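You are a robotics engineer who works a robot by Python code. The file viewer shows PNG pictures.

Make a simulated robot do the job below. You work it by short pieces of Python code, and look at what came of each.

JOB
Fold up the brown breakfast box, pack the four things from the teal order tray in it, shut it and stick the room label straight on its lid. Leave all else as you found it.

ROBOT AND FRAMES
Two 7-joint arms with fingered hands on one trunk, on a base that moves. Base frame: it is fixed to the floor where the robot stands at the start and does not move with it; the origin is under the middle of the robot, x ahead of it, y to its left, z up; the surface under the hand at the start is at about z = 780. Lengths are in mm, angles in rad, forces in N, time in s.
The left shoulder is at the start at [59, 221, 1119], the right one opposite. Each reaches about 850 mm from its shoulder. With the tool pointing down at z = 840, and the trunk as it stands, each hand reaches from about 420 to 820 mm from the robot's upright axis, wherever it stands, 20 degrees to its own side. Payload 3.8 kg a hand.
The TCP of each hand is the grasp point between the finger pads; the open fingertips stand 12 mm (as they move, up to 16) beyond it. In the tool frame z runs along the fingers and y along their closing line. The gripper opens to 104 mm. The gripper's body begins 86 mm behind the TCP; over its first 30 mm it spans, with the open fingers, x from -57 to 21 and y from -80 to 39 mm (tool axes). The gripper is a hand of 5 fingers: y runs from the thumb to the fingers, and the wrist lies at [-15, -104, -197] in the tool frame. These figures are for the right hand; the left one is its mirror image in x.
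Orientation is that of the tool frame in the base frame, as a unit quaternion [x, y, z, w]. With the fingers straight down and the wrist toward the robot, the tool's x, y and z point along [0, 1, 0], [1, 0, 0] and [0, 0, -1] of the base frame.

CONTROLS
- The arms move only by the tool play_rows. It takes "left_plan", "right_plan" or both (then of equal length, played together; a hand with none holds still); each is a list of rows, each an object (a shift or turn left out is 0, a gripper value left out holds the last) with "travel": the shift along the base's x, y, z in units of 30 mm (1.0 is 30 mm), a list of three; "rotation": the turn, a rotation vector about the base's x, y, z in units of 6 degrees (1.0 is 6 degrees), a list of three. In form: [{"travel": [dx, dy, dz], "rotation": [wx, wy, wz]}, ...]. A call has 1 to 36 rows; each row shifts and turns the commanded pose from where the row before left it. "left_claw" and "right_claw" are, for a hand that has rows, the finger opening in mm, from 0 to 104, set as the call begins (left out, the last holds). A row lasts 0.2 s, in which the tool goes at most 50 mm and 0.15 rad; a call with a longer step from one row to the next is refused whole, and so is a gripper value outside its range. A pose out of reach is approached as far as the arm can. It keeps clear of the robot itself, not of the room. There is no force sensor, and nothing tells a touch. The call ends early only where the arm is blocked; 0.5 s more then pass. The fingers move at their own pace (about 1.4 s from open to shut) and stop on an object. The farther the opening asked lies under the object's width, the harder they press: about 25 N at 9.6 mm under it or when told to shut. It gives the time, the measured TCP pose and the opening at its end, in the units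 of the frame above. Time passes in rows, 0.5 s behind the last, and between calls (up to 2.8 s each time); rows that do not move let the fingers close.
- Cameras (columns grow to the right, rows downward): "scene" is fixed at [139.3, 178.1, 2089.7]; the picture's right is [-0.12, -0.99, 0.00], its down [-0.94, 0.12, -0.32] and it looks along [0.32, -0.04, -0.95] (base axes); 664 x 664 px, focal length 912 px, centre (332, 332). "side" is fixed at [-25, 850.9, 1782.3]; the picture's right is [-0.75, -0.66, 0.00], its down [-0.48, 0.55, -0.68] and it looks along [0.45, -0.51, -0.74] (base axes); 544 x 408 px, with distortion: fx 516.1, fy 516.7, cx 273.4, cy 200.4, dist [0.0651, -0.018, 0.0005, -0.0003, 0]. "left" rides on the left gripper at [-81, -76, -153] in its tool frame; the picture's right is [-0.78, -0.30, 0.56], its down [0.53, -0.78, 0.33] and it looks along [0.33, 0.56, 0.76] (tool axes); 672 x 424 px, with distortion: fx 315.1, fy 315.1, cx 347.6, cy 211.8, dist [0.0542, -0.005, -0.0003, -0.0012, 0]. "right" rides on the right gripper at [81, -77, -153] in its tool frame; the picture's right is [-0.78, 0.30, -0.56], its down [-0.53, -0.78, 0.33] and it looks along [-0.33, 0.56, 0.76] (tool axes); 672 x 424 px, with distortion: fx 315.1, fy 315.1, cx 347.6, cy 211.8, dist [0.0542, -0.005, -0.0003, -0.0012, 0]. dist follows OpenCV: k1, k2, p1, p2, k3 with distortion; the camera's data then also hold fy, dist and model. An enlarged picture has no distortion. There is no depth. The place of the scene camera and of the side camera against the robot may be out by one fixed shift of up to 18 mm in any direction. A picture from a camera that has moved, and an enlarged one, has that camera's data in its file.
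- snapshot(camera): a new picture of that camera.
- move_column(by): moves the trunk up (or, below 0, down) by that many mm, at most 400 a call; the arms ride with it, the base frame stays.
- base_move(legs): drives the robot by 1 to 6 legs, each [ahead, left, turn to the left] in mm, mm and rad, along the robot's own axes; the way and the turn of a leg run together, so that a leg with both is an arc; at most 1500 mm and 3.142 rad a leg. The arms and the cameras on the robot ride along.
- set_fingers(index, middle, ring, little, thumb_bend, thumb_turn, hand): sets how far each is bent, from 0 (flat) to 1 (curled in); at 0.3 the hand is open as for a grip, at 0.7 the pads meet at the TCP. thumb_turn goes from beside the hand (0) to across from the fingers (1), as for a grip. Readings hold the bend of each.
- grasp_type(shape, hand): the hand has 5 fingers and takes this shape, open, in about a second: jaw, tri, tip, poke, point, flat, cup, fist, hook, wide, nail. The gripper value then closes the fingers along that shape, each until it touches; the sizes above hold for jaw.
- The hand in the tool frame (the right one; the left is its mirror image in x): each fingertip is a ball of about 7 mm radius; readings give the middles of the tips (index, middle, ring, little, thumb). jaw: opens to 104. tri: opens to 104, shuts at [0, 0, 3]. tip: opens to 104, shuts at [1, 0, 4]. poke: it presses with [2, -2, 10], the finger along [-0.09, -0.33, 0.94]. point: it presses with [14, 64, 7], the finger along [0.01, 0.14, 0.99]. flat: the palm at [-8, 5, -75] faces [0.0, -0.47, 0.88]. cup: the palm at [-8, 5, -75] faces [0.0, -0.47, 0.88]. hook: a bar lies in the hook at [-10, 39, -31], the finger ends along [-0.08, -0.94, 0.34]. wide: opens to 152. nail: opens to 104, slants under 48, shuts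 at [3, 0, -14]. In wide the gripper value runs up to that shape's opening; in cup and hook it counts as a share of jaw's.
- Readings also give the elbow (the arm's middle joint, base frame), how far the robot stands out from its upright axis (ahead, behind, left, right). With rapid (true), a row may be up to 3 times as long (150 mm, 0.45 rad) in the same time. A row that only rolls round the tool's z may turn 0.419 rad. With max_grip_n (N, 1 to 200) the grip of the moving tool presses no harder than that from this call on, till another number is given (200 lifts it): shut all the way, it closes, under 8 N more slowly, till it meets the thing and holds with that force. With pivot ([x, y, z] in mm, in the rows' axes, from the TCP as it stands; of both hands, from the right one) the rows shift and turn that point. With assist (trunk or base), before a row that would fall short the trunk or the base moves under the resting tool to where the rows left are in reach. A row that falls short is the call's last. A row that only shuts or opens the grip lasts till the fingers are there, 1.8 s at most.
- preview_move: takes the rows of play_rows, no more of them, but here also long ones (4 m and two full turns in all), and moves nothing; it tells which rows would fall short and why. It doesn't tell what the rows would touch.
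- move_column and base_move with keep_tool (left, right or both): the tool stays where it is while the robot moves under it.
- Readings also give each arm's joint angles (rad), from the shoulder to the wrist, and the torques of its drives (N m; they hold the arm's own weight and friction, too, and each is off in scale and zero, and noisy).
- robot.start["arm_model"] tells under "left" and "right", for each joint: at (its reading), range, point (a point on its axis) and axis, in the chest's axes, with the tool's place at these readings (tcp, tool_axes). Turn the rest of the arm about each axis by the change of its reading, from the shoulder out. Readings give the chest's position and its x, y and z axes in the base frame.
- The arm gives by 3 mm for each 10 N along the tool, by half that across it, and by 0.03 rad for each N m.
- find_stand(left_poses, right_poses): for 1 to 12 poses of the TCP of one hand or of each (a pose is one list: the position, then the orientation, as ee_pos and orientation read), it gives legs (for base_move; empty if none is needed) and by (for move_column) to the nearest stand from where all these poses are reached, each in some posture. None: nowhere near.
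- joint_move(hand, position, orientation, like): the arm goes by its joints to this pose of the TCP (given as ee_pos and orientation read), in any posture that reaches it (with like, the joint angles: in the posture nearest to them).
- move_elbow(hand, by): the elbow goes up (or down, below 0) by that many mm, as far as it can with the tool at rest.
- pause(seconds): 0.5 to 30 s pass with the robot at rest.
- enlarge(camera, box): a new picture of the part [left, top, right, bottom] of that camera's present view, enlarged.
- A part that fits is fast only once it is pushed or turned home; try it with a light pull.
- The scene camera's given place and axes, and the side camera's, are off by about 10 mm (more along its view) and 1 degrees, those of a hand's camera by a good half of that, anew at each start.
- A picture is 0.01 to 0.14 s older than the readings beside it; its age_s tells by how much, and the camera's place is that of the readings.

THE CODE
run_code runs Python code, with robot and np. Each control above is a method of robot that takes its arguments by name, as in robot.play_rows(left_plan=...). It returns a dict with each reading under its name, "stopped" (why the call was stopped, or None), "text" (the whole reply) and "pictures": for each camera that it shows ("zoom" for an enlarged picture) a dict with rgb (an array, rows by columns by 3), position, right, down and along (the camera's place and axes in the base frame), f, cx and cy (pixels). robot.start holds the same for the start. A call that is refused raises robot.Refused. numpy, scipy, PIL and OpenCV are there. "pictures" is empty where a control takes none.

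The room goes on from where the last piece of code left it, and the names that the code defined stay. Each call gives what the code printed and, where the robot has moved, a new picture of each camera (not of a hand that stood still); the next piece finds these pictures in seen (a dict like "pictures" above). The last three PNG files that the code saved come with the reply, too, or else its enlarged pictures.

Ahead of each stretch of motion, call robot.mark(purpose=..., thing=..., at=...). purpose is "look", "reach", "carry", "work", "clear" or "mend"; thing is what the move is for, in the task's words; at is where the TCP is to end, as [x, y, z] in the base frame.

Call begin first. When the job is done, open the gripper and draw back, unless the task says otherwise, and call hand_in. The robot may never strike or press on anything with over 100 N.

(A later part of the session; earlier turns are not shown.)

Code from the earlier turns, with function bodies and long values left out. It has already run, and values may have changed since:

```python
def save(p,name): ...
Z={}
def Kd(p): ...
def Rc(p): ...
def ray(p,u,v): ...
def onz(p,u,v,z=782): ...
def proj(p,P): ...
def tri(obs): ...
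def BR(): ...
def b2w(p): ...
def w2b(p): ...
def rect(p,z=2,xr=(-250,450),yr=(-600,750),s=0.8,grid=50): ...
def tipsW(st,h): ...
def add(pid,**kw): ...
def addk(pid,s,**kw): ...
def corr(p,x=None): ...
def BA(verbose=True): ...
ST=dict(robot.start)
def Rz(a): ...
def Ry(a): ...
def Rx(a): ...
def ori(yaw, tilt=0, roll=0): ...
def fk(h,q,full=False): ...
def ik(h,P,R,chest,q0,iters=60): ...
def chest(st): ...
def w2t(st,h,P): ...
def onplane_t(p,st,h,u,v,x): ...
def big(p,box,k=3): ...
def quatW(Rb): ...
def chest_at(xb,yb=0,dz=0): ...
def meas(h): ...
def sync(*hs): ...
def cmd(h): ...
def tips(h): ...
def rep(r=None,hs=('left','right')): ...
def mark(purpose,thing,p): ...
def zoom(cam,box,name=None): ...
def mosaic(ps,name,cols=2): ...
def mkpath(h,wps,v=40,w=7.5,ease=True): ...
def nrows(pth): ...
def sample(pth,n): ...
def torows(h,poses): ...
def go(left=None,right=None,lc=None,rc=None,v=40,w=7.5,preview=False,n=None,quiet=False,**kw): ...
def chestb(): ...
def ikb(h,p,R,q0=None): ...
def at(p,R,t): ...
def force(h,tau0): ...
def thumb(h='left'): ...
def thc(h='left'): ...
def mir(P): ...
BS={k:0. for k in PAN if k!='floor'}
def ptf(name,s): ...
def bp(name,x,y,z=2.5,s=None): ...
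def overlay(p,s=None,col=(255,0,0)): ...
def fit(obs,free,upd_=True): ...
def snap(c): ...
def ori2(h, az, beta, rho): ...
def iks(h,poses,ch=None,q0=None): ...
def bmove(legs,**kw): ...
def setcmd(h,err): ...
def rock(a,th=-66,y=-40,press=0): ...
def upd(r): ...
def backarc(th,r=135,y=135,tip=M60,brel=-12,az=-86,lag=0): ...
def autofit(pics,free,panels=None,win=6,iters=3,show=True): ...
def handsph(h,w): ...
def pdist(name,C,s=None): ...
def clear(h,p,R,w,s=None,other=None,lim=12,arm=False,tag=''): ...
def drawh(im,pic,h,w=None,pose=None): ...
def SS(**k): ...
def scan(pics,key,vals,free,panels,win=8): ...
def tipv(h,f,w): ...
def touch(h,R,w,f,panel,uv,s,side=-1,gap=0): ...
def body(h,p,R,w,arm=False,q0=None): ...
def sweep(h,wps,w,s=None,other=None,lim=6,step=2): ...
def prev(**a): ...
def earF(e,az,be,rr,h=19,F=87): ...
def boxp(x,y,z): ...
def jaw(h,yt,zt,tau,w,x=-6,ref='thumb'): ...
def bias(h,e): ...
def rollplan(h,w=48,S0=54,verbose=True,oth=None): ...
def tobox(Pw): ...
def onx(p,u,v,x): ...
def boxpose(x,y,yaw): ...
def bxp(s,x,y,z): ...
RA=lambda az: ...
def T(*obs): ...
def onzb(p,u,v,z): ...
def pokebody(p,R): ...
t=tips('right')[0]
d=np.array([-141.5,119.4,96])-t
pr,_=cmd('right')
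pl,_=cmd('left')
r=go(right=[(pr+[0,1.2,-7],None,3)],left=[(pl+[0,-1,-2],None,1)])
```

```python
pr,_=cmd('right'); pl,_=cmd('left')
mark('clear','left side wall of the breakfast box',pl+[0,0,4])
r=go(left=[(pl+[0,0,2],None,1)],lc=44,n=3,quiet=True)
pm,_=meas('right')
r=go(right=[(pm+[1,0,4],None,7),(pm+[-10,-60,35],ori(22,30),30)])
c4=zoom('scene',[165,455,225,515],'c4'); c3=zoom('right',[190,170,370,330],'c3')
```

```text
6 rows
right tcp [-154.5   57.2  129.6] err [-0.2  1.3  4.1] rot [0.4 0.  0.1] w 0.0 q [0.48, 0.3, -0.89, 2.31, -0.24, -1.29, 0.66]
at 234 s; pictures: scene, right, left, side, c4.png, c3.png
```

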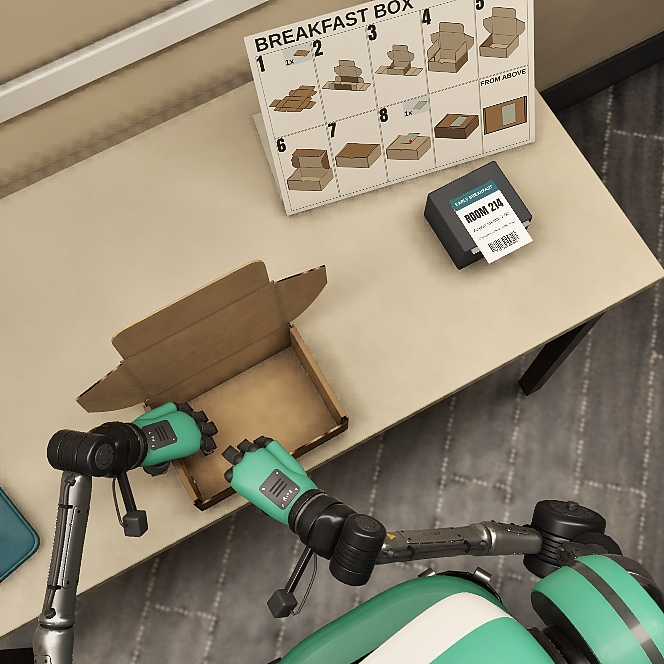

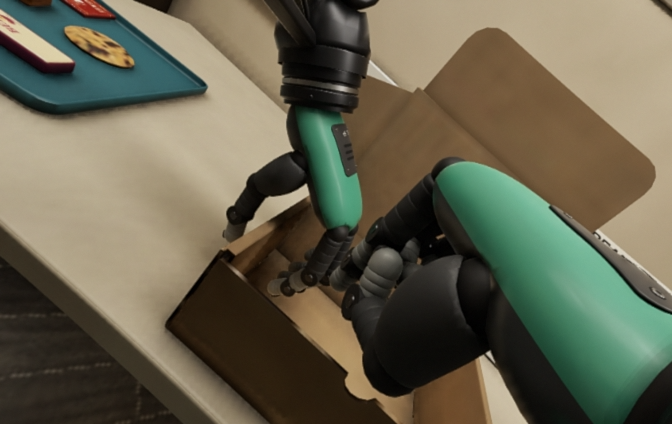

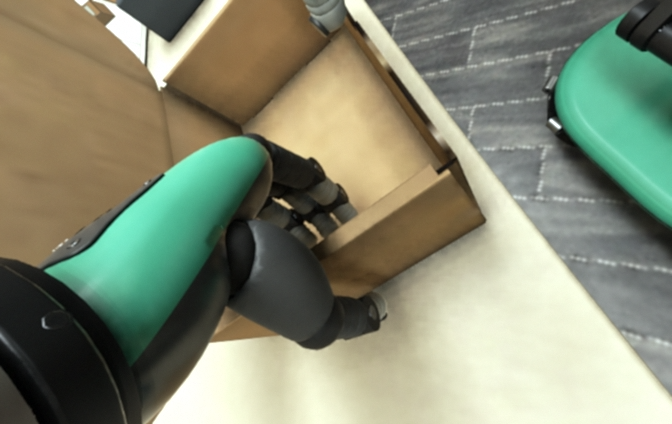

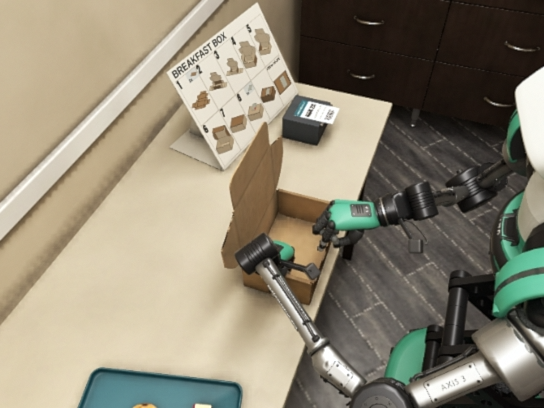

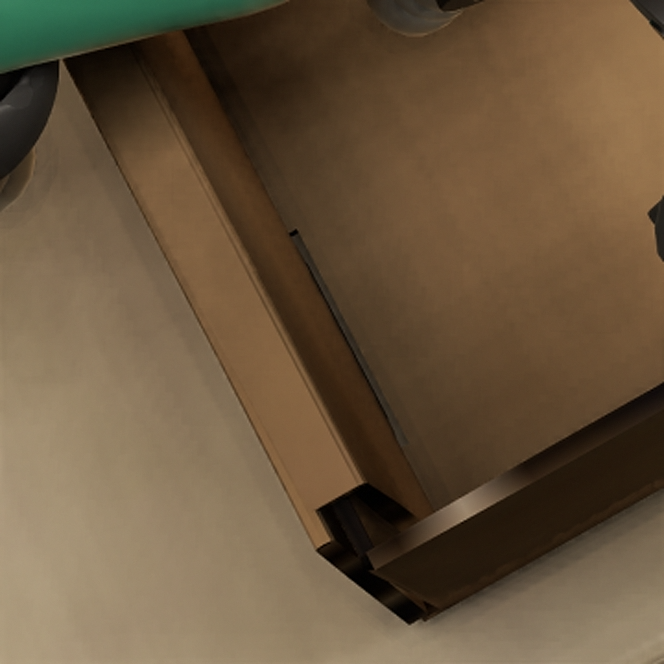

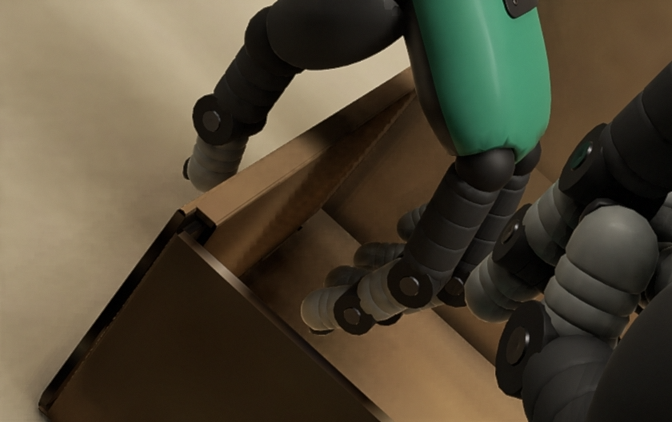

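```python
Z['tr2']=zoom('right',[0,0,220,130],'tr2'); Z['tr3']=zoom('side',[70,358,270,408],'tr3'); Z['tr4']=zoom('scene',[0,470,130,600],'tr4')
print([k for k in Z])
```

```text
['a', 'b', 'c', 'r1', 'r2', 'r3', 'l1', 'l2', 'l3', 's1', 'd1', 'd2', 'd3', 'd4', 'd5', 'h1', 'h2', 'h3', 'e1', 'e2', 'e3', 'e4', 'r4', 'r5', 'l4', 'l5', 's2', 's3', 'n1', 'n2', 'n3', 'n4', 'n5', 'n6', 'n7', 't', 'd', 't1', 'd1x', 'tr1', 'tr2', 'tr3', 'tr4']
at 234 s; pictures: tr2.png, tr3.png, tr4.png
```

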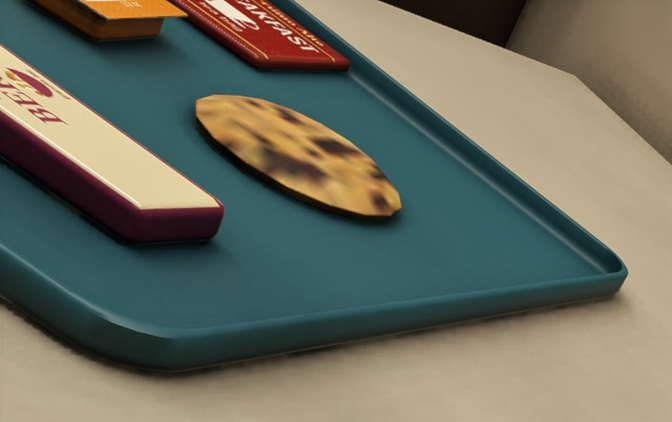

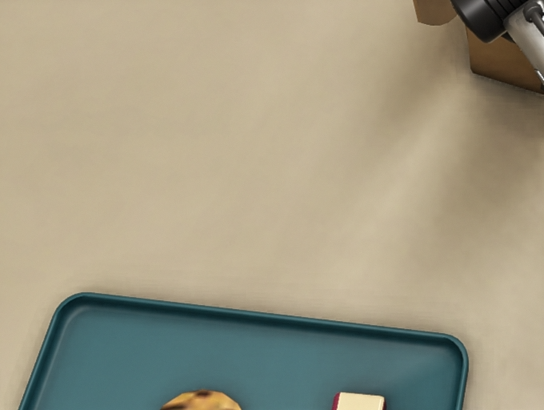

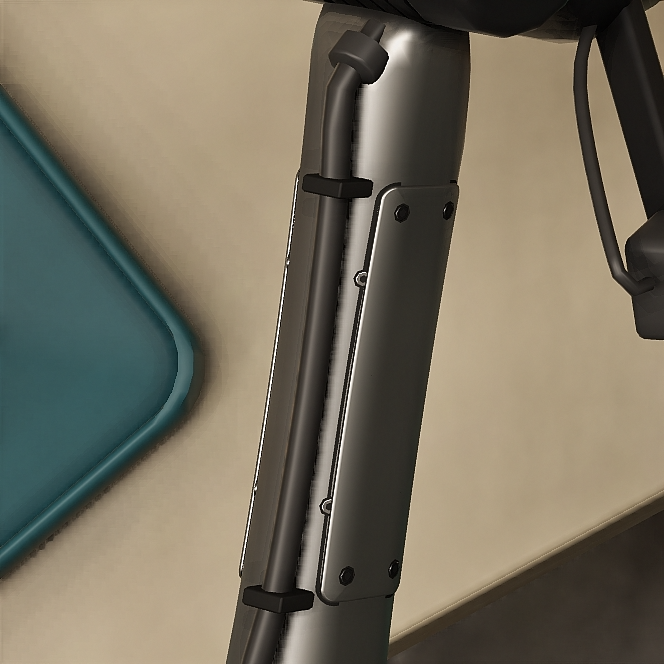

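```python
t1,t2,t3=Z['tr1'],Z['tr2'],Z['tr3']
for nm,o in (('bar c1',((t2,136,209),(t3,384,397),(t1,195,152))),('bar c2',((t2,222,205),(t3,339,392),(t1,270,156))),('tray far',((t2,624,268),(t3,72,296),(t1,630,249))),('tray near',((t2,150,335),(t3,462,339)))):
    r=T(*o); print(nm,r[1],w2b(r[0]))
for nm,p,u,v,z in (('cookie c',t2,298,152,11),('cookie c',t1,357,133,11),('cookie edge',t3,203,391,11),('tea1',t2,257,65,7),('tea2',t2,349,66,7),('tea1',t1,348,65,7),('tea2',t1,424,70,7),('jam',t2,100,42,4),('jam',t2,158,36,4),('jam',t1,218,41,4),('jam',t1,265,41,4),('bar',t1,38,0,20)):
    print(nm,onzb(p,u,v,z))
print(ST['robot x, y, heading'],ST['chest position'],ST['trunk travel left (down, up)'],chestb()[0])
mosaic([Z[k] for k in ('l1','l2','l3','l4')],'o')
```

```text
bar c1 [1.0, 1.6, 1.0] [-53.2 403.6  18.6]
bar c2 [0.5, 1.0, 0.6] [-22.7 411.5  19.9]
tray far [1.4, 1.8, 0.8] [188.8 415.7  15.5]
tray near [0.7, 0.7] [-86.4 346.2  16.8]
cookie c [ 52.7 473.4  11. ]
cookie c [ 51.2 470.7  11. ]
cookie edge [ 69.1 440.4  11. ]
tea1 [ 91.  548.6   7. ]
tea2 [157.  575.5   7. ]
tea1 [ 97.  554.6   7. ]
tea2 [162.8 585.9   7. ]
jam [ 23.1 537.5   4. ]
jam [ 56.  556.2   4. ]
jam [ 24.6 537.3   4. ]
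jam [ 55.5 555.5   4. ]
bar [-67.6 484.6  20. ]
[-70.1, 69.2, 0.372] [-52.8, 77.7, 1126.1] [-200.0, 256.0] [-585.5    2.1  346.1]
at 234 s; pictures: o.png
```

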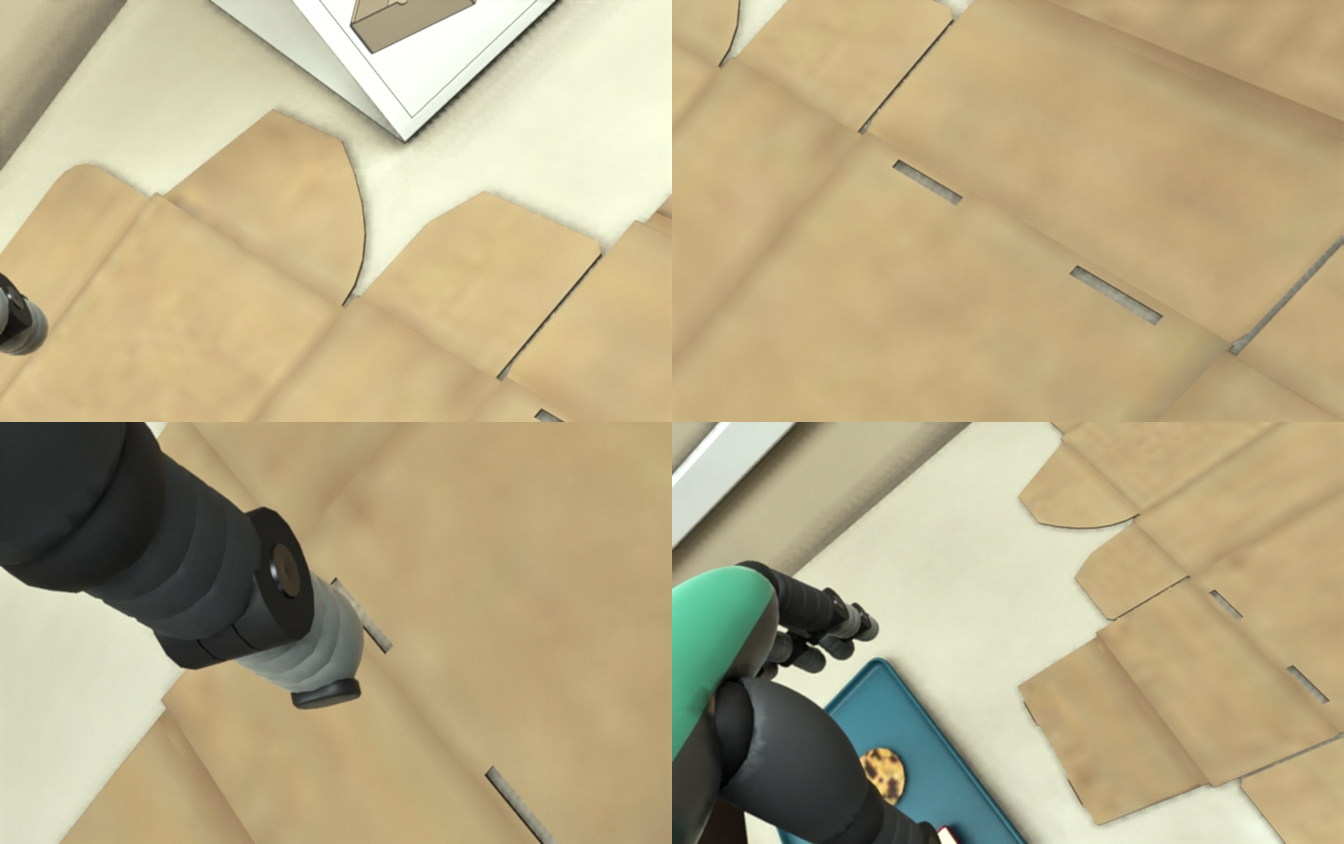

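```python
c0=chestb()
poses=[([-52,468,14],ori(12,0)),([52,471,14],ori(5,0)),([35,575,14],ori(20,0)),([112,603,14],ori(20,0)),([112,603,14],ori(-68,0)),([-125,0,14],ori(0,0)),([-60,-55,14],ori(0,0)),([-60,-55,120],ori(-20,0)),([-60,55,14],ori(-30,0))]
for dy,dx in ((250,0),(300,30)):
    print('base',dy,dx); ch=(c0[0]+[dx,dy,0],c0[1]); q0=np.array([0.6,0.4,-0.6,1.3,0,-1.3,0])
    iks('left',poses,ch,q0)
```

```text
base 250 0
[-52. 468.  14.] [0.56, 0.57, -0.47, 1.89, 0.27, -1.46, 0.74] 0.0 0.0 elbow [-429.1  620.   115. ] wrist [-157.4  461.   211.3]
[ 52. 471.  14.] [0.95, 0.54, -0.71, 1.41, 0.49, -1.22, 0.6] 0.0 0.0 elbow [-352.   609.   168.9] wrist [-53.4 476.8 211.3]
[ 35. 575.  14.] [0.95, 0.77, -0.76, 1.45, 0.55, -1.21, 0.83] 0.0 0.0 elbow [-378.3  663.2  194.2] wrist [-68.4 553.4 211.3]
[112. 603.  14.] [1.19, 0.56, -0.84, 0.92, 0.61, -1.04, 0.61] 0.0 0.0 elbow [-319.   612.9  221.3] wrist [  8.6 581.4 211.3]
[112. 603.  14.] [1.4, 0.44, -0.69, 0.35, 1.39, -1.42, -1.5] 66.3 3.5 elbow [-286.4  584.8  269. ] wrist [ 27.4 675.1 226.5]
[-125.    0.   14.] [1.31, -0.38, -1.51, 1.0, 0.47, -1.44, 1.44] 19.0 1.5 elbow [-310.8  339.7  231.4] wrist [-218.6   24.6  206.2]
[-60. -55.  14.] [1.39, -0.38, -1.49, 0.35, 0.55, -1.19, 1.27] 274.5 21.1 elbow [-302.7  339.9  251.2] wrist [-50.7 146.1 165.5]
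[-60. -55. 120.] [1.65, -0.38, -1.5, 0.58, 0.93, -1.14, 0.92] 146.5 11.7 elbow [-288.2  340.   318.2] wrist [-74.6  89.5 309.9]
[-60.  55.  14.] [1.34, -0.1, -1.44, 1.15, 0.68, -1.07, 0.81] 0.0 0.0 elbow [-282.4  418.1  229.3] wrist [-143.   120.3  211.3]
base 300 30
[-52. 468.  14.] [0.51, 0.46, -0.5, 1.99, 0.13, -1.56, 0.78] 0.0 0.0 elbow [-407.3  640.6   94.5] wrist [-157.4  461.   211.3]
[ 52. 471.  14.] [0.9, 0.51, -0.74, 1.55, 0.41, -1.31, 0.72] 0.0 0.0 elbow [-327.9  650.   155.7] wrist [-53.4 476.9 211.3]
[ 35. 575.  14.] [0.92, 0.78, -0.83, 1.63, 0.5, -1.3, 0.99] 0.0 0.0 elbow [-354.2  715.6  190.5] wrist [-68.4 553.4 211.3]
[112. 603.  14.] [1.14, 0.64, -0.93, 1.2, 0.58, -1.14, 0.82] 0.0 0.0 elbow [-305.4  680.3  212.7] wrist [  8.6 581.4 211.3]
[112. 603.  14.] [1.51, 0.29, -0.78, 0.05, 1.48, -1.35, -1.6] 23.6 1.1 elbow [-236.3  590.1  294.9] wrist [ 65.4 695.4 215.5]
[-125.    0.   14.] [2.95, -0.38, -0.65, 0.05, 1.56, -1.99, -2.98] 731.8 145.0 elbow [-444.7  398.9  594.8] wrist [-324.5  284.1  879. ]
[-60. -55.  14.] [2.95, -0.38, -0.71, 0.05, 1.51, -1.84, -2.98] 774.3 149.7 elbow [-443.9  397.7  593.9] wrist [-324.   283.3  878.5]
[-60. -55. 120.] [2.95, -0.38, -0.58, 0.05, 1.64, -1.84, -2.98] 676.9 159.6 elbow [-445.6  400.5  595.8] wrist [-325.   285.1  879.6]
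[-60.  55.  14.] [2.95, -0.38, -0.61, 0.05, 1.6, -1.99, -2.98] 735.7 167.1 elbow [-445.2  399.8  595.4] wrist [-324.8  284.6  879.4]
at 234 s; pictures: none, as the robot has not moved
```

```python
print([j['range'] for j in robot.start['arm_model']['left']['joints']] if 'joints' in robot.start['arm_model']['left'] else robot.start['arm_model']['left'].keys())
B0=np.array([-605,0,0.])
def chat(dx,dy,hd,dz=0): return (B0+[dx,dy,dz]+Rz(hd)@(c0[0]-B0),Rz(hd)@c0[1])
poses=[([112,603,14],ori(15,0)),([-52,468,14],ori(12,0)),([-45,0,14],ori(-10,0)),([-105,-45,14],ori(-40,0)),([-105,-45,120],ori(-40,0)),([-105,45,14],ori(0,0))]
for dx,dy,hd in ((0,130,0),(20,130,0),(20,170,0),(20,170,-8),(20,210,-15),(30,250,-20),(20,100,8)):
    ch=chat(dx,dy,hd); out=[]
    for p,R in poses:
        q,e,a_=ik('left',np.array(p,float),R,ch,np.array([1.0,0.3,-0.9,1.3,0.5,-1.2,0.6]))
        out.append((round(e),round(q[1],2),round(q[3],2)))
    print(dx,dy,hd,[tuple(map(float,o)) for o in out])
```

```text
dict_keys(['at', 'range', 'point', 'axis', 'slides', 'tcp', 'tool_axes'])
0 130 0 [(0.0, 0.54, 0.45), (0.0, 1.09, 1.83), (0.0, 0.01, 1.29), (0.0, 0.05, 1.43), (0.0, 0.08, 1.51), (0.0, 0.17, 1.64)]
20 130 0 [(0.0, 0.66, 0.74), (0.0, 1.15, 1.91), (0.0, 0.04, 1.38), (0.0, 0.07, 1.51), (0.0, 0.09, 1.59), (0.0, 0.18, 1.71)]
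20 170 0 [(0.0, 0.67, 0.89), (0.0, 1.08, 1.95), (0.0, -0.1, 1.23), (0.0, -0.06, 1.36), (0.0, -0.04, 1.45), (0.0, 0.05, 1.58)]
20 170 -8 [(0.0, 0.93, 1.09), (0.0, 1.34, 2.06), (0.0, 0.09, 1.4), (0.0, 0.11, 1.51), (0.0, 0.14, 1.59), (0.0, 0.21, 1.71)]
20 210 -15 [(0.0, 1.13, 1.31), (0.0, 1.53, 2.17), (0.0, 0.12, 1.38), (0.0, 0.14, 1.48), (0.0, 0.17, 1.57), (0.0, 0.23, 1.69)]
30 250 -20 [(0.0, 1.3, 1.5), (0.0, 1.66, 2.27), (0.0, 0.11, 1.34), (0.0, 0.12, 1.44), (0.0, 0.16, 1.53), (0.0, 0.2, 1.64)]
20 100 8 [(20.0, 0.42, 0.35), (0.0, 0.96, 1.75), (0.0, -0.05, 1.32), (0.0, -0.01, 1.46), (0.0, 0.01, 1.55), (0.0, 0.12, 1.67)]
at 234 s; pictures: none, as the robot has not moved
```

```python
BS.update(SL=90,spL=85,IL=95)
pl,_=cmd('left')
L=[(pl+[0,0,40],None,22),(pl+[-4,4,76],ori(-82,-2),30),(np.array([-105,190,135]),ori(-35,0),40),(np.array([-90,245,130]),ori(10,0),40)]
Rr=[(np.array([-215,-150,150]),ori(35,30),45),(np.array([-255,-435,150]),ori(45,30),45)]
sweep('left',L,[44,60],lim=15); 
if prev(left=L,right=Rr):
    mark('reach','berry bar on the teal tray',[-75,430,130])
    r=go(left=L,right=Rr,lc=60)
    r=bmove([[15,185,0]])
    Z['tl1']=snap('left'); Z['tl2']=zoom('left',[240,100,560,400],'tl2')
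```

```text
sweep left 17 {'eFL': (15, 'thumb1', 0), 'SL': (11, 'thumb1', 0), 'spL': (12, 'thumb1', 0)}
right hand would fall short: row 3, 4, 5, 6, 7, 8, 9, 10, 11, 12, 13, 14, 15, 16, 17 (row 3: joint 4 at its end (1 is at the shoulder); short by 7.0 mm and 0.0 rad; another posture of the arm reaches the last pose; with assist the robot looks for a place from which the rows are in reach)
at 234 s; pictures: scene, side
```

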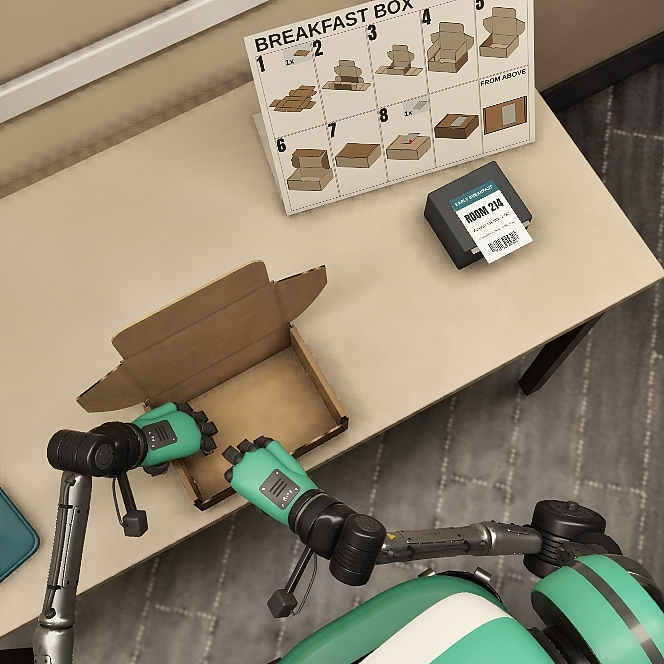

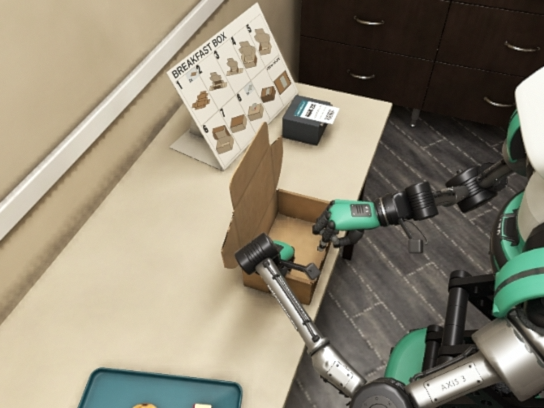

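```python
Rr=[(np.array([-135,-60,135]),ori(45,25),45),(np.array([-150,-230,135]),ori(60,28),45),(np.array([-200,-430,135]),ori(60,35),45)]
sweep('right',Rr,0,lim=20)
if prev(left=L,right=Rr):
    mark('reach','berry bar on the teal tray',[-75,430,130])
    r=go(left=L,right=Rr,lc=60)
    r=bmove([[15,185,0]])
    Z['tl1']=snap('left'); Z['tl2']=zoom('left',[240,100,560,400],'tl2')
```

```text
sweep right 13 {}
every row is in reach
17 rows
left tcp [-91.  245.7 128.6] err [-1.   0.7 -1.4] rot [-0.   0.4  0.3] w 59.5 q [0.87, 0.99, -0.63, 2.13, 0.73, -1.56, 0.94]
right tcp [-199.2 -430.   134.9] err [ 0.8  0.  -0.1] rot [ 0.3  0.  -0.1] w 0.0 q [-0.3, 1.01, 0.7, 1.58, 2.31, -1.44, -1.38]
base [-590.9  189.1] 0.1
left tcp [-76.  429.5 128.7] err [ 0.1 -4.2 -1.3] rot [-0.1 -0.1 -0.1] w 59.5 q [0.87, 1.0, -0.63, 2.14, 0.72, -1.56, 0.95]
right tcp [-186.7 -244.9  137.3] err [-0.6 -3.5  2.3] rot [ 0.1  0.2 -0.2] w 0.0 q [-0.3, 1.01, 0.7, 1.58, 2.3, -1.44, -1.38]
at 240 s; pictures: scene, right, left, side, tl2.png
```

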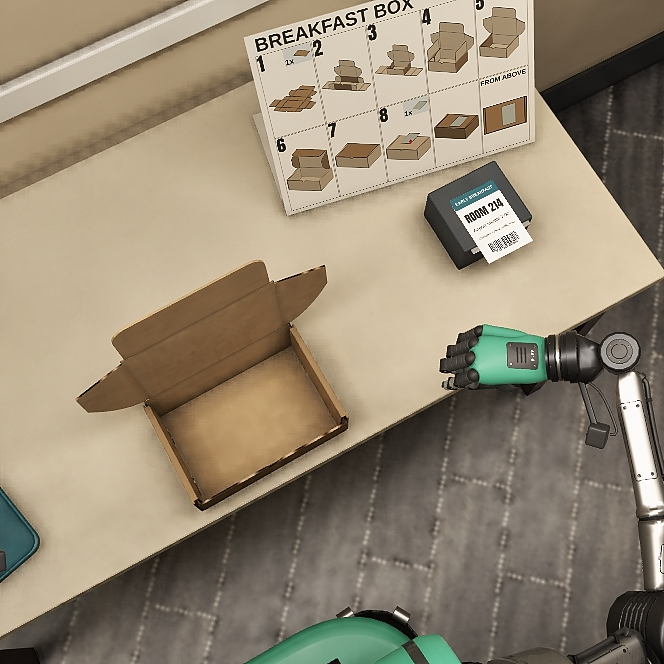

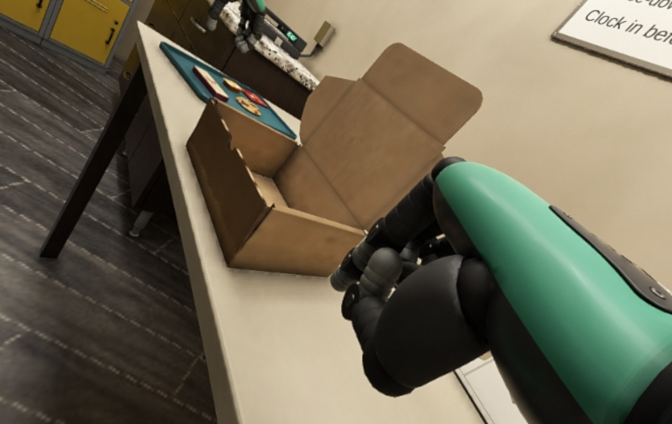

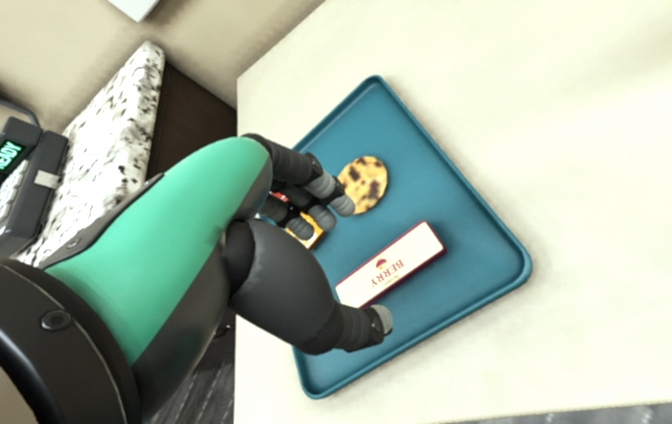

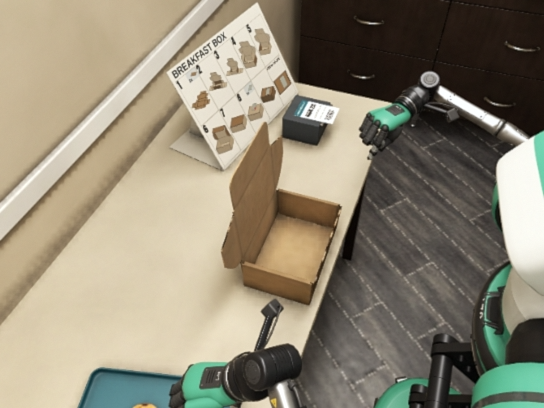

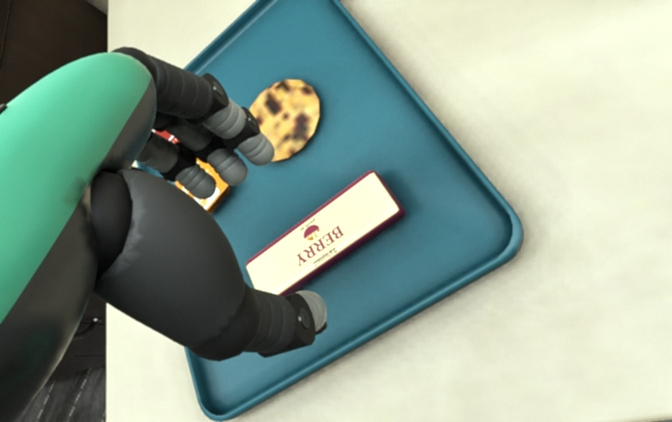

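```python
sync('left','right')
Z['tr5']=zoom('right',[170,50,290,130],'tr5'); Z['tl3']=zoom('left',[320,205,460,315],'tl3'); Z['tl4']=zoom('left',[270,140,400,260],'tl4')
t=Z['tl2']
for nm,u,v,z in (('bar',375,171,19),('bar',404,210,19),('bar',246,263,19),('tray',522,238,17),('tray',210,420,17),('cookie',288,120,11)): print(nm,onzb(t,u,v,z))
```

```text
bar [-22.3 409.5  19. ]
bar [-53.1 400.2  19. ]
bar [-49.9 518.1  19. ]
tray [-88.2 348.2  17. ]
tray [-142.1  566.4   17. ]
cookie [ 50.4 464.3  11. ]
at 240 s; pictures: tr5.png, tl3.png, tl4.png
```

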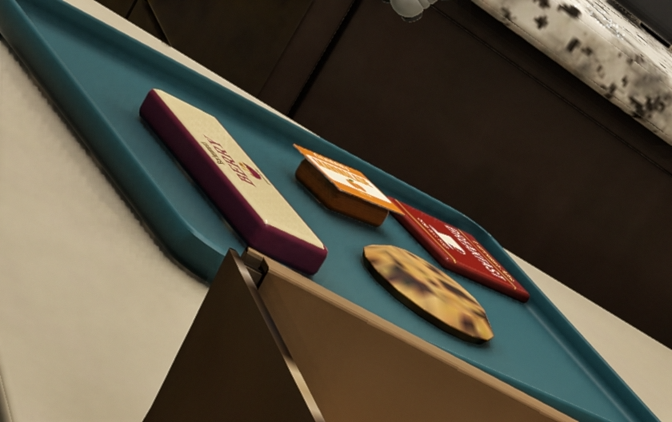

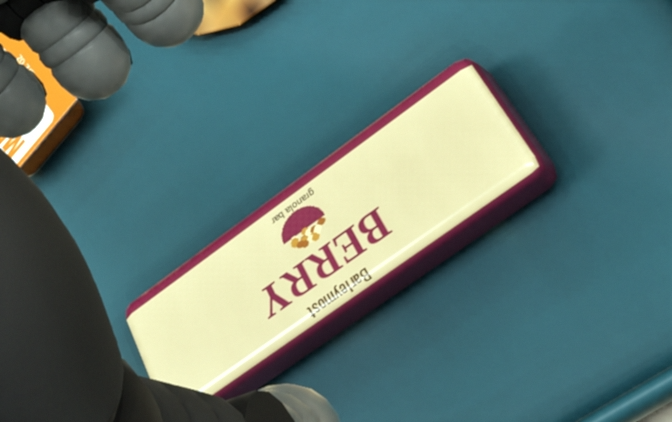

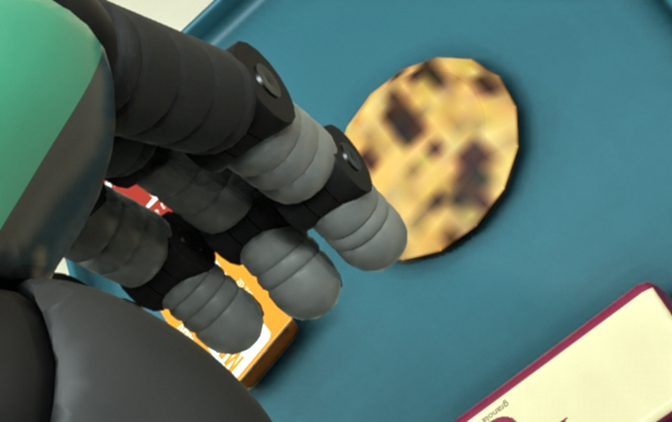

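```python
def circ(P):
    P=np.array(P)[:,:2]; A=np.c_[2*P,np.ones(len(P))]; s=np.linalg.lstsq(A,(P**2).sum(1),rcond=None)[0]; return s[:2],np.sqrt(s[2]+s[:2]@s[:2])
e1=[(440,57),(473,58),(503,78),(518,110),(518,150),(503,195),(473,230),(440,252),(345,130),(375,88),(405,67)]
e2=[(196,100),(212,95),(262,100),(312,120),(360,155),(390,183),(401,207),(388,216),(345,210),(290,192),(240,160),(205,128)]
e3=[(364,250),(372,245),(400,247),(440,268),(470,296),(492,333),(485,340),(460,332),(420,305),(385,277)]
for z in (7,9,11,13):
    print(z,[np.round(np.r_[circ([onzb(p,u,v,z) for u,v in e])],1).tolist() for p,e in ((Z['tl4'],e1),(Z['tr2'],e2),(Z['tr5'],e3))])
t5=Z['tr5']
for nm,o in (('bar',((Z['tl3'],472,66),(t5,325,249),(Z['tr2'],219,204))),('bar',((Z['tl3'],540,165),(t5,267,224),(Z['tr2'],138,208))),('bar far',((Z['tl3'],126,320),(t5,215,118))),('bar bottom',((Z['tl3'],555,180),(Z['tr2'],132,243),(t5,254,248)))):
    r=T(*o); print(nm,r[1],w2b(r[0]))
for nm,u,v,z in (('tea',394,199,8),('tea',528,296,8),('tea',447,262,8),('tea',470,234,8),('jam',293,146,17),('jam',404,213,17),('jam',338,185,17),('jam',352,168,17)): print(nm,onzb(t5,u,v,z))
```

```text
7 [[57.4, 472.7, 36.2], [60.6, 479.2, 37.7], [60.5, 485.5, 41.3]]
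9 [[56.0, 471.7, 36.0], [57.1, 475.6, 37.4], [56.8, 477.8, 40.9]]
11 [[54.5, 470.8, 35.7], [53.7, 471.9, 37.0], [53.2, 470.1, 40.5]]
13 [[53.1, 469.8, 35.4], [50.3, 468.3, 36.7], [49.5, 462.5, 40.1]]
bar [1.1, 1.7, 1.0] [-24.7 410.9  19.6]
bar [1.5, 1.4, 0.9] [-53.2 403.7  18.7]
bar far [0.6, 0.6] [-53.2 519.1  18.4]
bar bottom [0.6, 0.6, 1.1] [-52.8 403.7   6.4]
tea [ 74.  610.7   8. ]
tea [150.1 572.4   8. ]
tea [ 87.  545.6   8. ]
tea [131.7 633.8   8. ]
jam [ -4.6 557.2  17. ]
jam [ 57.9 554.4  17. ]
jam [ 14.  533.7  17. ]
jam [ 35.3 583.   17. ]
at 240 s; pictures: none, as the robot has not moved
```

```python
Rk=ori(4,0); ck=np.array([54,471,0.]); pk=ck-Rk@[2.5,0,0]
mark('reach','cookie on the teal tray',pk+[0,0,15])
r=go(left=[(pk+[-14,-4,70],Rk,36),(pk+[0,0,38],None,22)],lc=90)
Z['tl5']=snap('left'); Z['tl6']=zoom('left',[240,130,480,370],'tl6')
print(tips('left'))
```

```text
7 rows
left tcp [ 52.7 466.9  40.7] err [-1.5 -1.6  2.7] rot [0.3 0.  0.2] w 90.8 q [0.96, 0.75, -0.72, 1.5, 0.67, -1.19, 0.56]
[[105.3 464.7  36.4]
 [103.7 482.   36.3]
 [103.8 497.8  41.4]
 [ 99.6 512.8  56.1]
 [ -0.  462.4  37.8]]
at 242 s; pictures: scene, left, side, tl6.png
```

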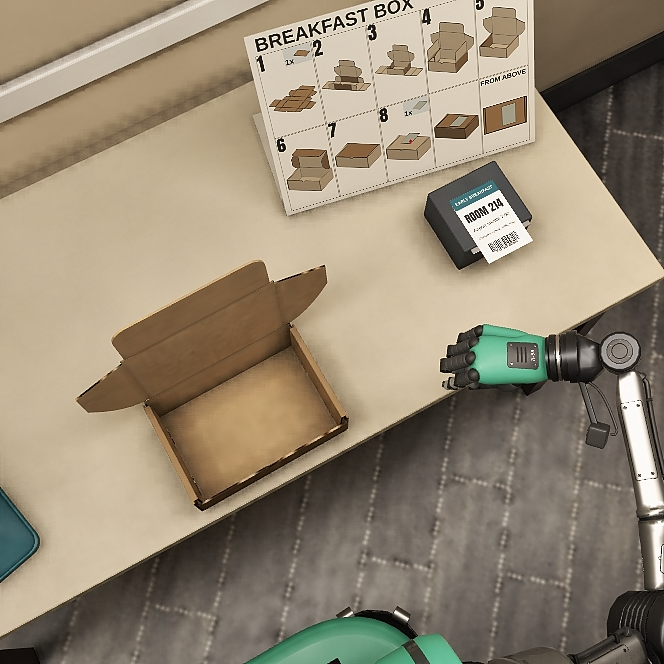

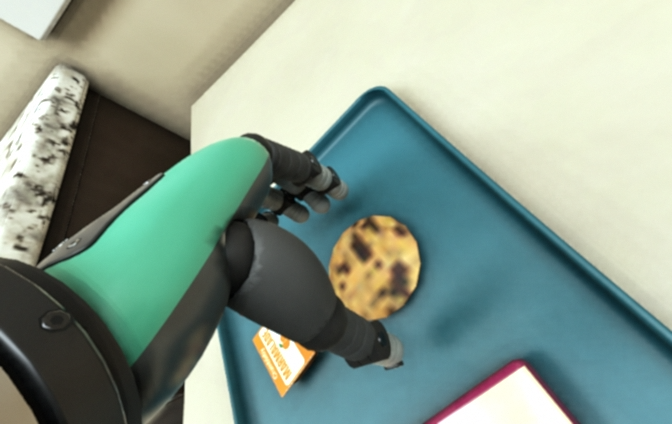

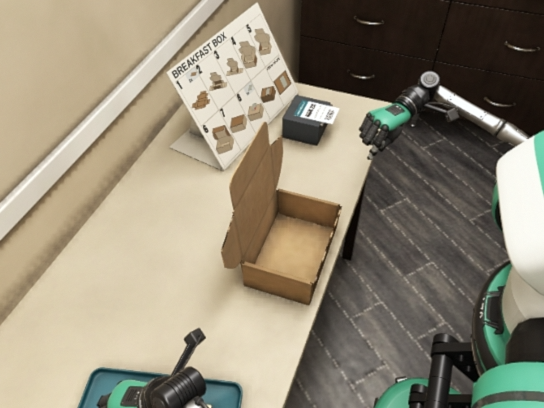

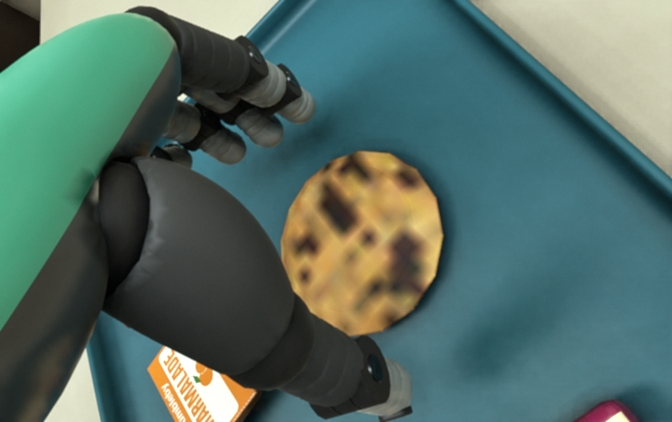

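```python
e4=[(358,151),(388,153),(415,170),(435,198),(443,236),(435,275),(414,308),(385,330),(352,335),(281,245),(290,207),(309,178),(333,160)]
for z in (9,11,13): print(z,np.round(np.r_[circ([onzb(Z['tl6'],u,v,z) for u,v in e4])],1))
c_,rad=circ([onzb(Z['tl6'],u,v,11) for u,v in e4])
setcmd('left',(0,0,0)); pk=np.r_[c_,0]-Rk@[1.5,0,0]
r=go(left=[(pk+[0,0,22],None,10),(pk+[0,0,14.0],None,5)]); print(tips('left'),ST['left_joint torques'])
Z['tl7']=zoom('left',[290,160,440,400],'tl7')
```

```text
9 [ 56.5 473.9  35.7]
11 [ 55.6 473.   35.3]
13 [ 54.8 472.1  34.9]
5 rows
left tcp [ 56.4 472.6  16.8] err [0.7 1.  2.8] rot [-0.  -0.6 -0. ] w 90.0 q [0.93, 0.73, -0.73, 1.44, 0.65, -1.12, 0.55]
[[109.  470.4  13.1]
 [106.2 486.7  13.4]
 [107.5 503.4  18. ]
 [103.1 518.4  32.6]
 [  3.7 468.   13.4]] [9.75, 3.04, 4.89, 3.25, -0.05, 0.68, 0.02]
at 244 s; pictures: scene, left, side, tl7.png
```

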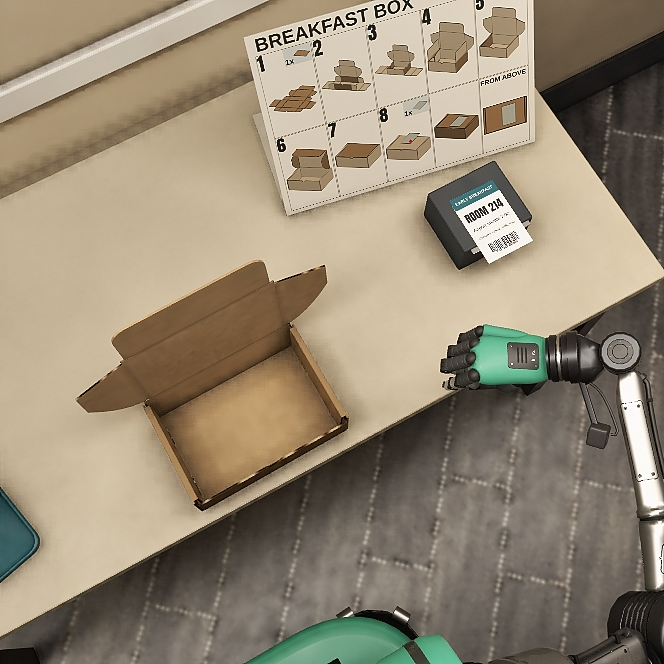

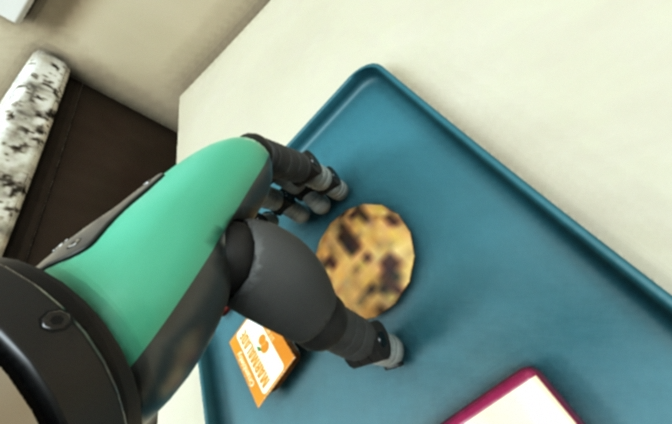

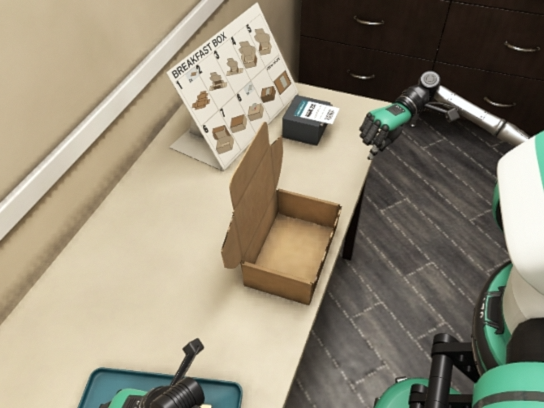

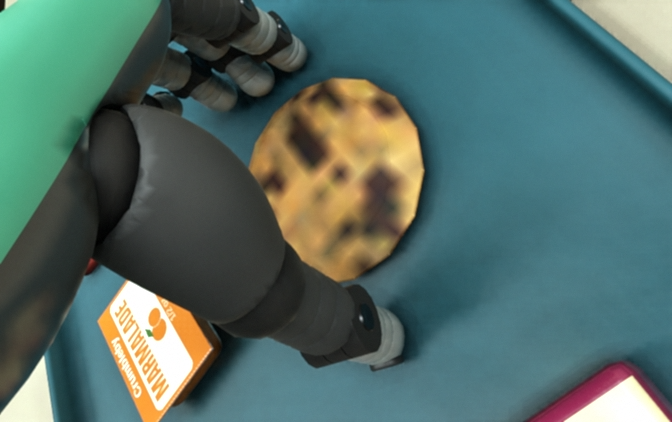

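```python
pl,_=cmd('left')
mark('reach','cookie on the teal tray',pl+[0,0,2])
r=go(left=[(pl+[0,0,1.3],None,2),(None,None,2,4)],lc=55,max_grip_n=8); print(tips('left'))
mark('carry','cookie',boxp(10,-52,16))
r=go(left=[(pl+[0,0,30],None,8)]); print(tips('left'))
Z['tl8']=zoom('left',[290,160,440,400],'tl8')
```

```text
6 rows
left tcp [ 55.4 472.2  15.9] err [-0.3  0.7  0.6] rot [-0.1 -0.2 -0.2] w 62.2 q [0.93, 0.73, -0.73, 1.44, 0.65, -1.13, 0.54]
[[ 93.7 468.3  12.1]
 [ 90.9 486.3  11.8]
 [ 86.5 501.9  15.6]
 [ 86.6 517.1  28. ]
 [ 16.2 469.2  12.8]]
5 rows
left tcp [ 56.8 472.7  42.5] err [ 1.   1.2 -1.5] rot [-0.2 -0.1 -0. ] w 62.0 q [0.98, 0.76, -0.74, 1.48, 0.69, -1.18, 0.55]
[[ 95.1 468.9  38.7]
 [ 92.2 486.9  38.4]
 [ 86.8 502.5  42.5]
 [ 87.9 517.8  54.5]
 [ 17.6 469.6  39.4]]
at 246 s; pictures: scene, left, side, tl8.png
```

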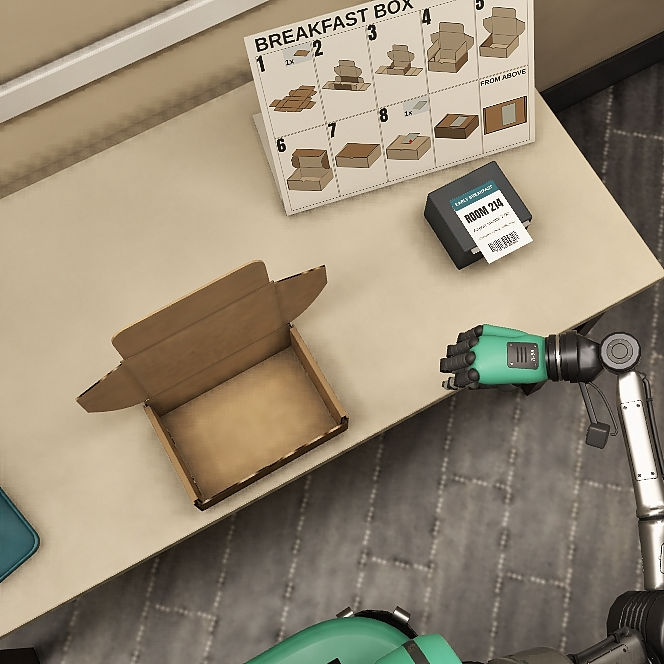

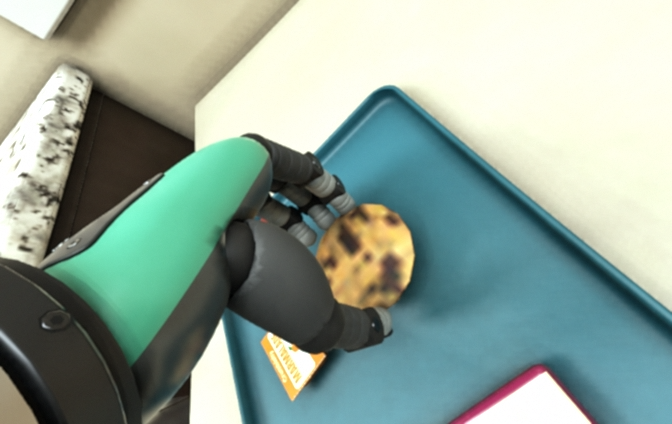

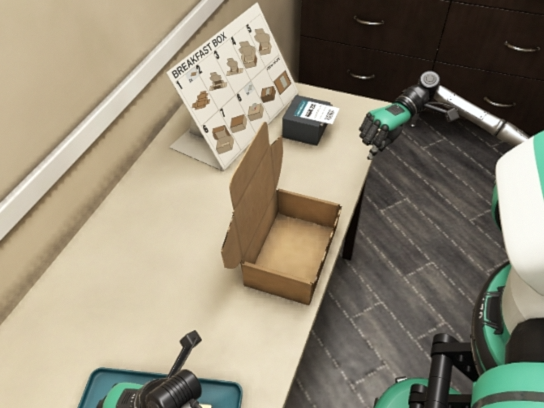

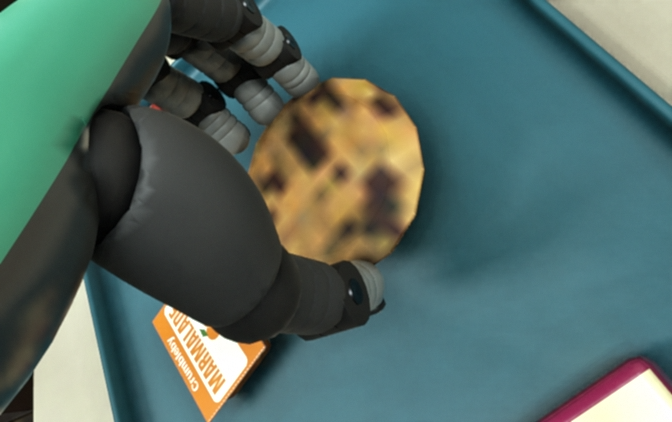

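```python
bias('left',(0.5,1,0))
a=zoom('scene',[60,180,500,620]); b=zoom('side',[200,100,410,380]); autofit([a,b],['x','y','yaw','lid'],['F','tuck','wR','wL'],5)
BS.update(x=-80.5,y=6.0)
Rp_=ori(-12,0); pp=boxp(7,-52,0)
L=[(np.array([-10,410,72]),ori(2,0),34),(np.array([-88,255,118]),ori(-6,0),40),(np.array([-88,60,118]),Rp_,40),(pp+[-6,10,105],None,34),(pp+[0,0,60],None,26),(pp+[0,0,24],None,18),(pp+[0,0,14.3],None,7)]
sweep('left',L,62,lim=10,other=body('right',*meas('right'),0,True)); clear('left',pp+[0,0,14.3],Rp_,80,lim=10)
if prev(left=L):
    r=go(left=L); print(tips('left'))
    Z['tl9']=zoom('left',[250,130,480,400],'tl9')
```

```text
{'x': -82.5, 'y': 8.5, 'yaw': 0.4, 'lid': -4.3} n [32, 47] med 0.75
sweep left 22 {'B': (7, 'ring2', 21), 'lid': (8, 'ring2', 18), 'floor': (1, 'middletip', 21), 'table': (3, 'middletip', 21)}
 left [-73.1 -45.9  14.3] ['floor:middletip 1', 'B:ring2 5', 'table:middletip 4']
every row is in reach
22 rows
left tcp [-71.4 -45.9  13.8] err [ 1.7  0.  -0.5] rot [-0.2  0.  -0.4] w 61.3 q [1.38, -0.28, -1.55, 1.04, 0.61, -1.24, 1.23]
[[ -35.8  -60.5    9.9]
 [ -33.3  -42.4    9.6]
 [ -34.1  -25.9   13.6]
 [ -28.7  -11.5   25.6]
 [-108.8  -38.5   11.1]]
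at 251 s; pictures: scene, left, side, tl9.png
```

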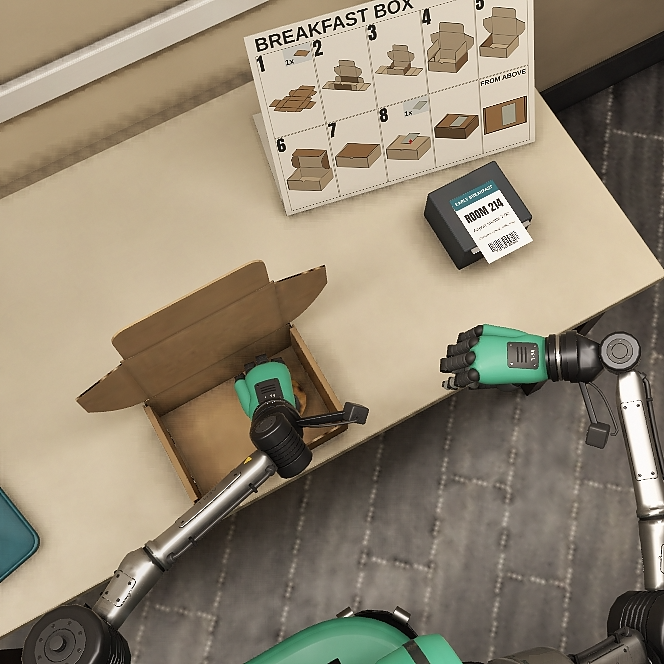

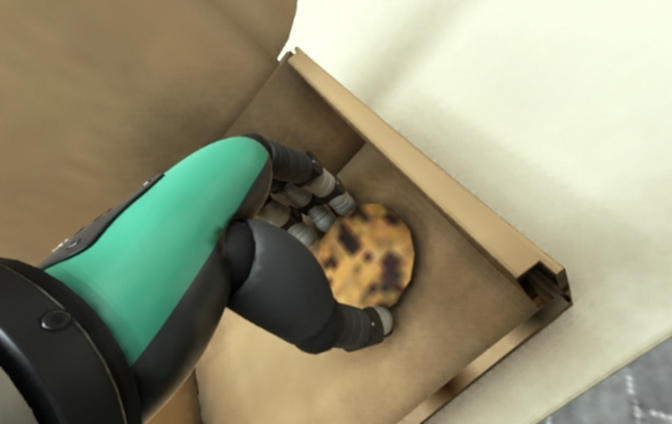

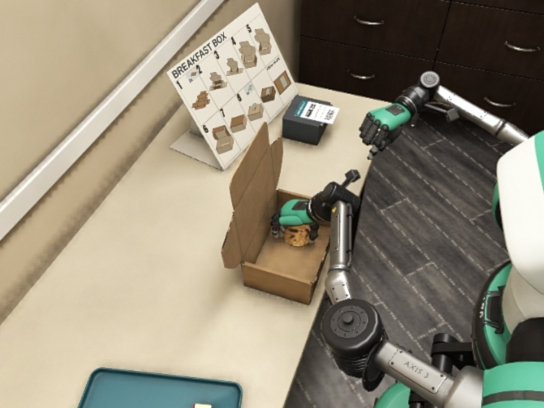

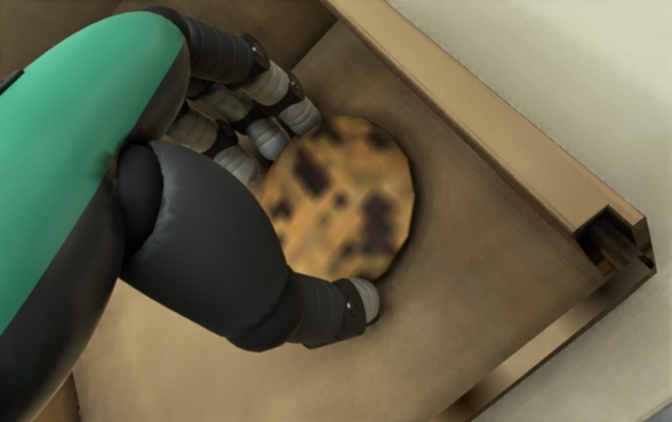

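```python
import inspect
print(BS)
print(cmd('left'), meas('left'))
a=snap('scene'); b=snap('side'); c=snap('left')
```

```text
{'F': 87, 'B': 87, 'lid': -4.266921612032328, 'tuck': 0, 'eFL': 90, 'eBL': 90, 'wL': 0, 'SL': 90, 'spL': 85, 'IL': 95, 'eFR': 90, 'eBR': 90, 'wR': 0, 'SR': 90, 'spR': 85, 'IR': 95, 'x': -80.5, 'y': 6.0, 'yaw': 0.4336368978701954, 'pitch': 0, 'z': 0, 'roll': 0.0}
(array([-73.1, -45.9,  14.3]), array([[ 0.2,  1. ,  0. ],
       [ 1. , -0.2,  0. ],
       [ 0. ,  0. , -1. ]])) (array([-71.4, -45.9,  13.8]), array([[ 0.2,  1. , -0. ],
       [ 1. , -0.2, -0. ],
       [-0. , -0. , -1. ]]))
at 251 s; pictures: none, as the robot has not moved
```

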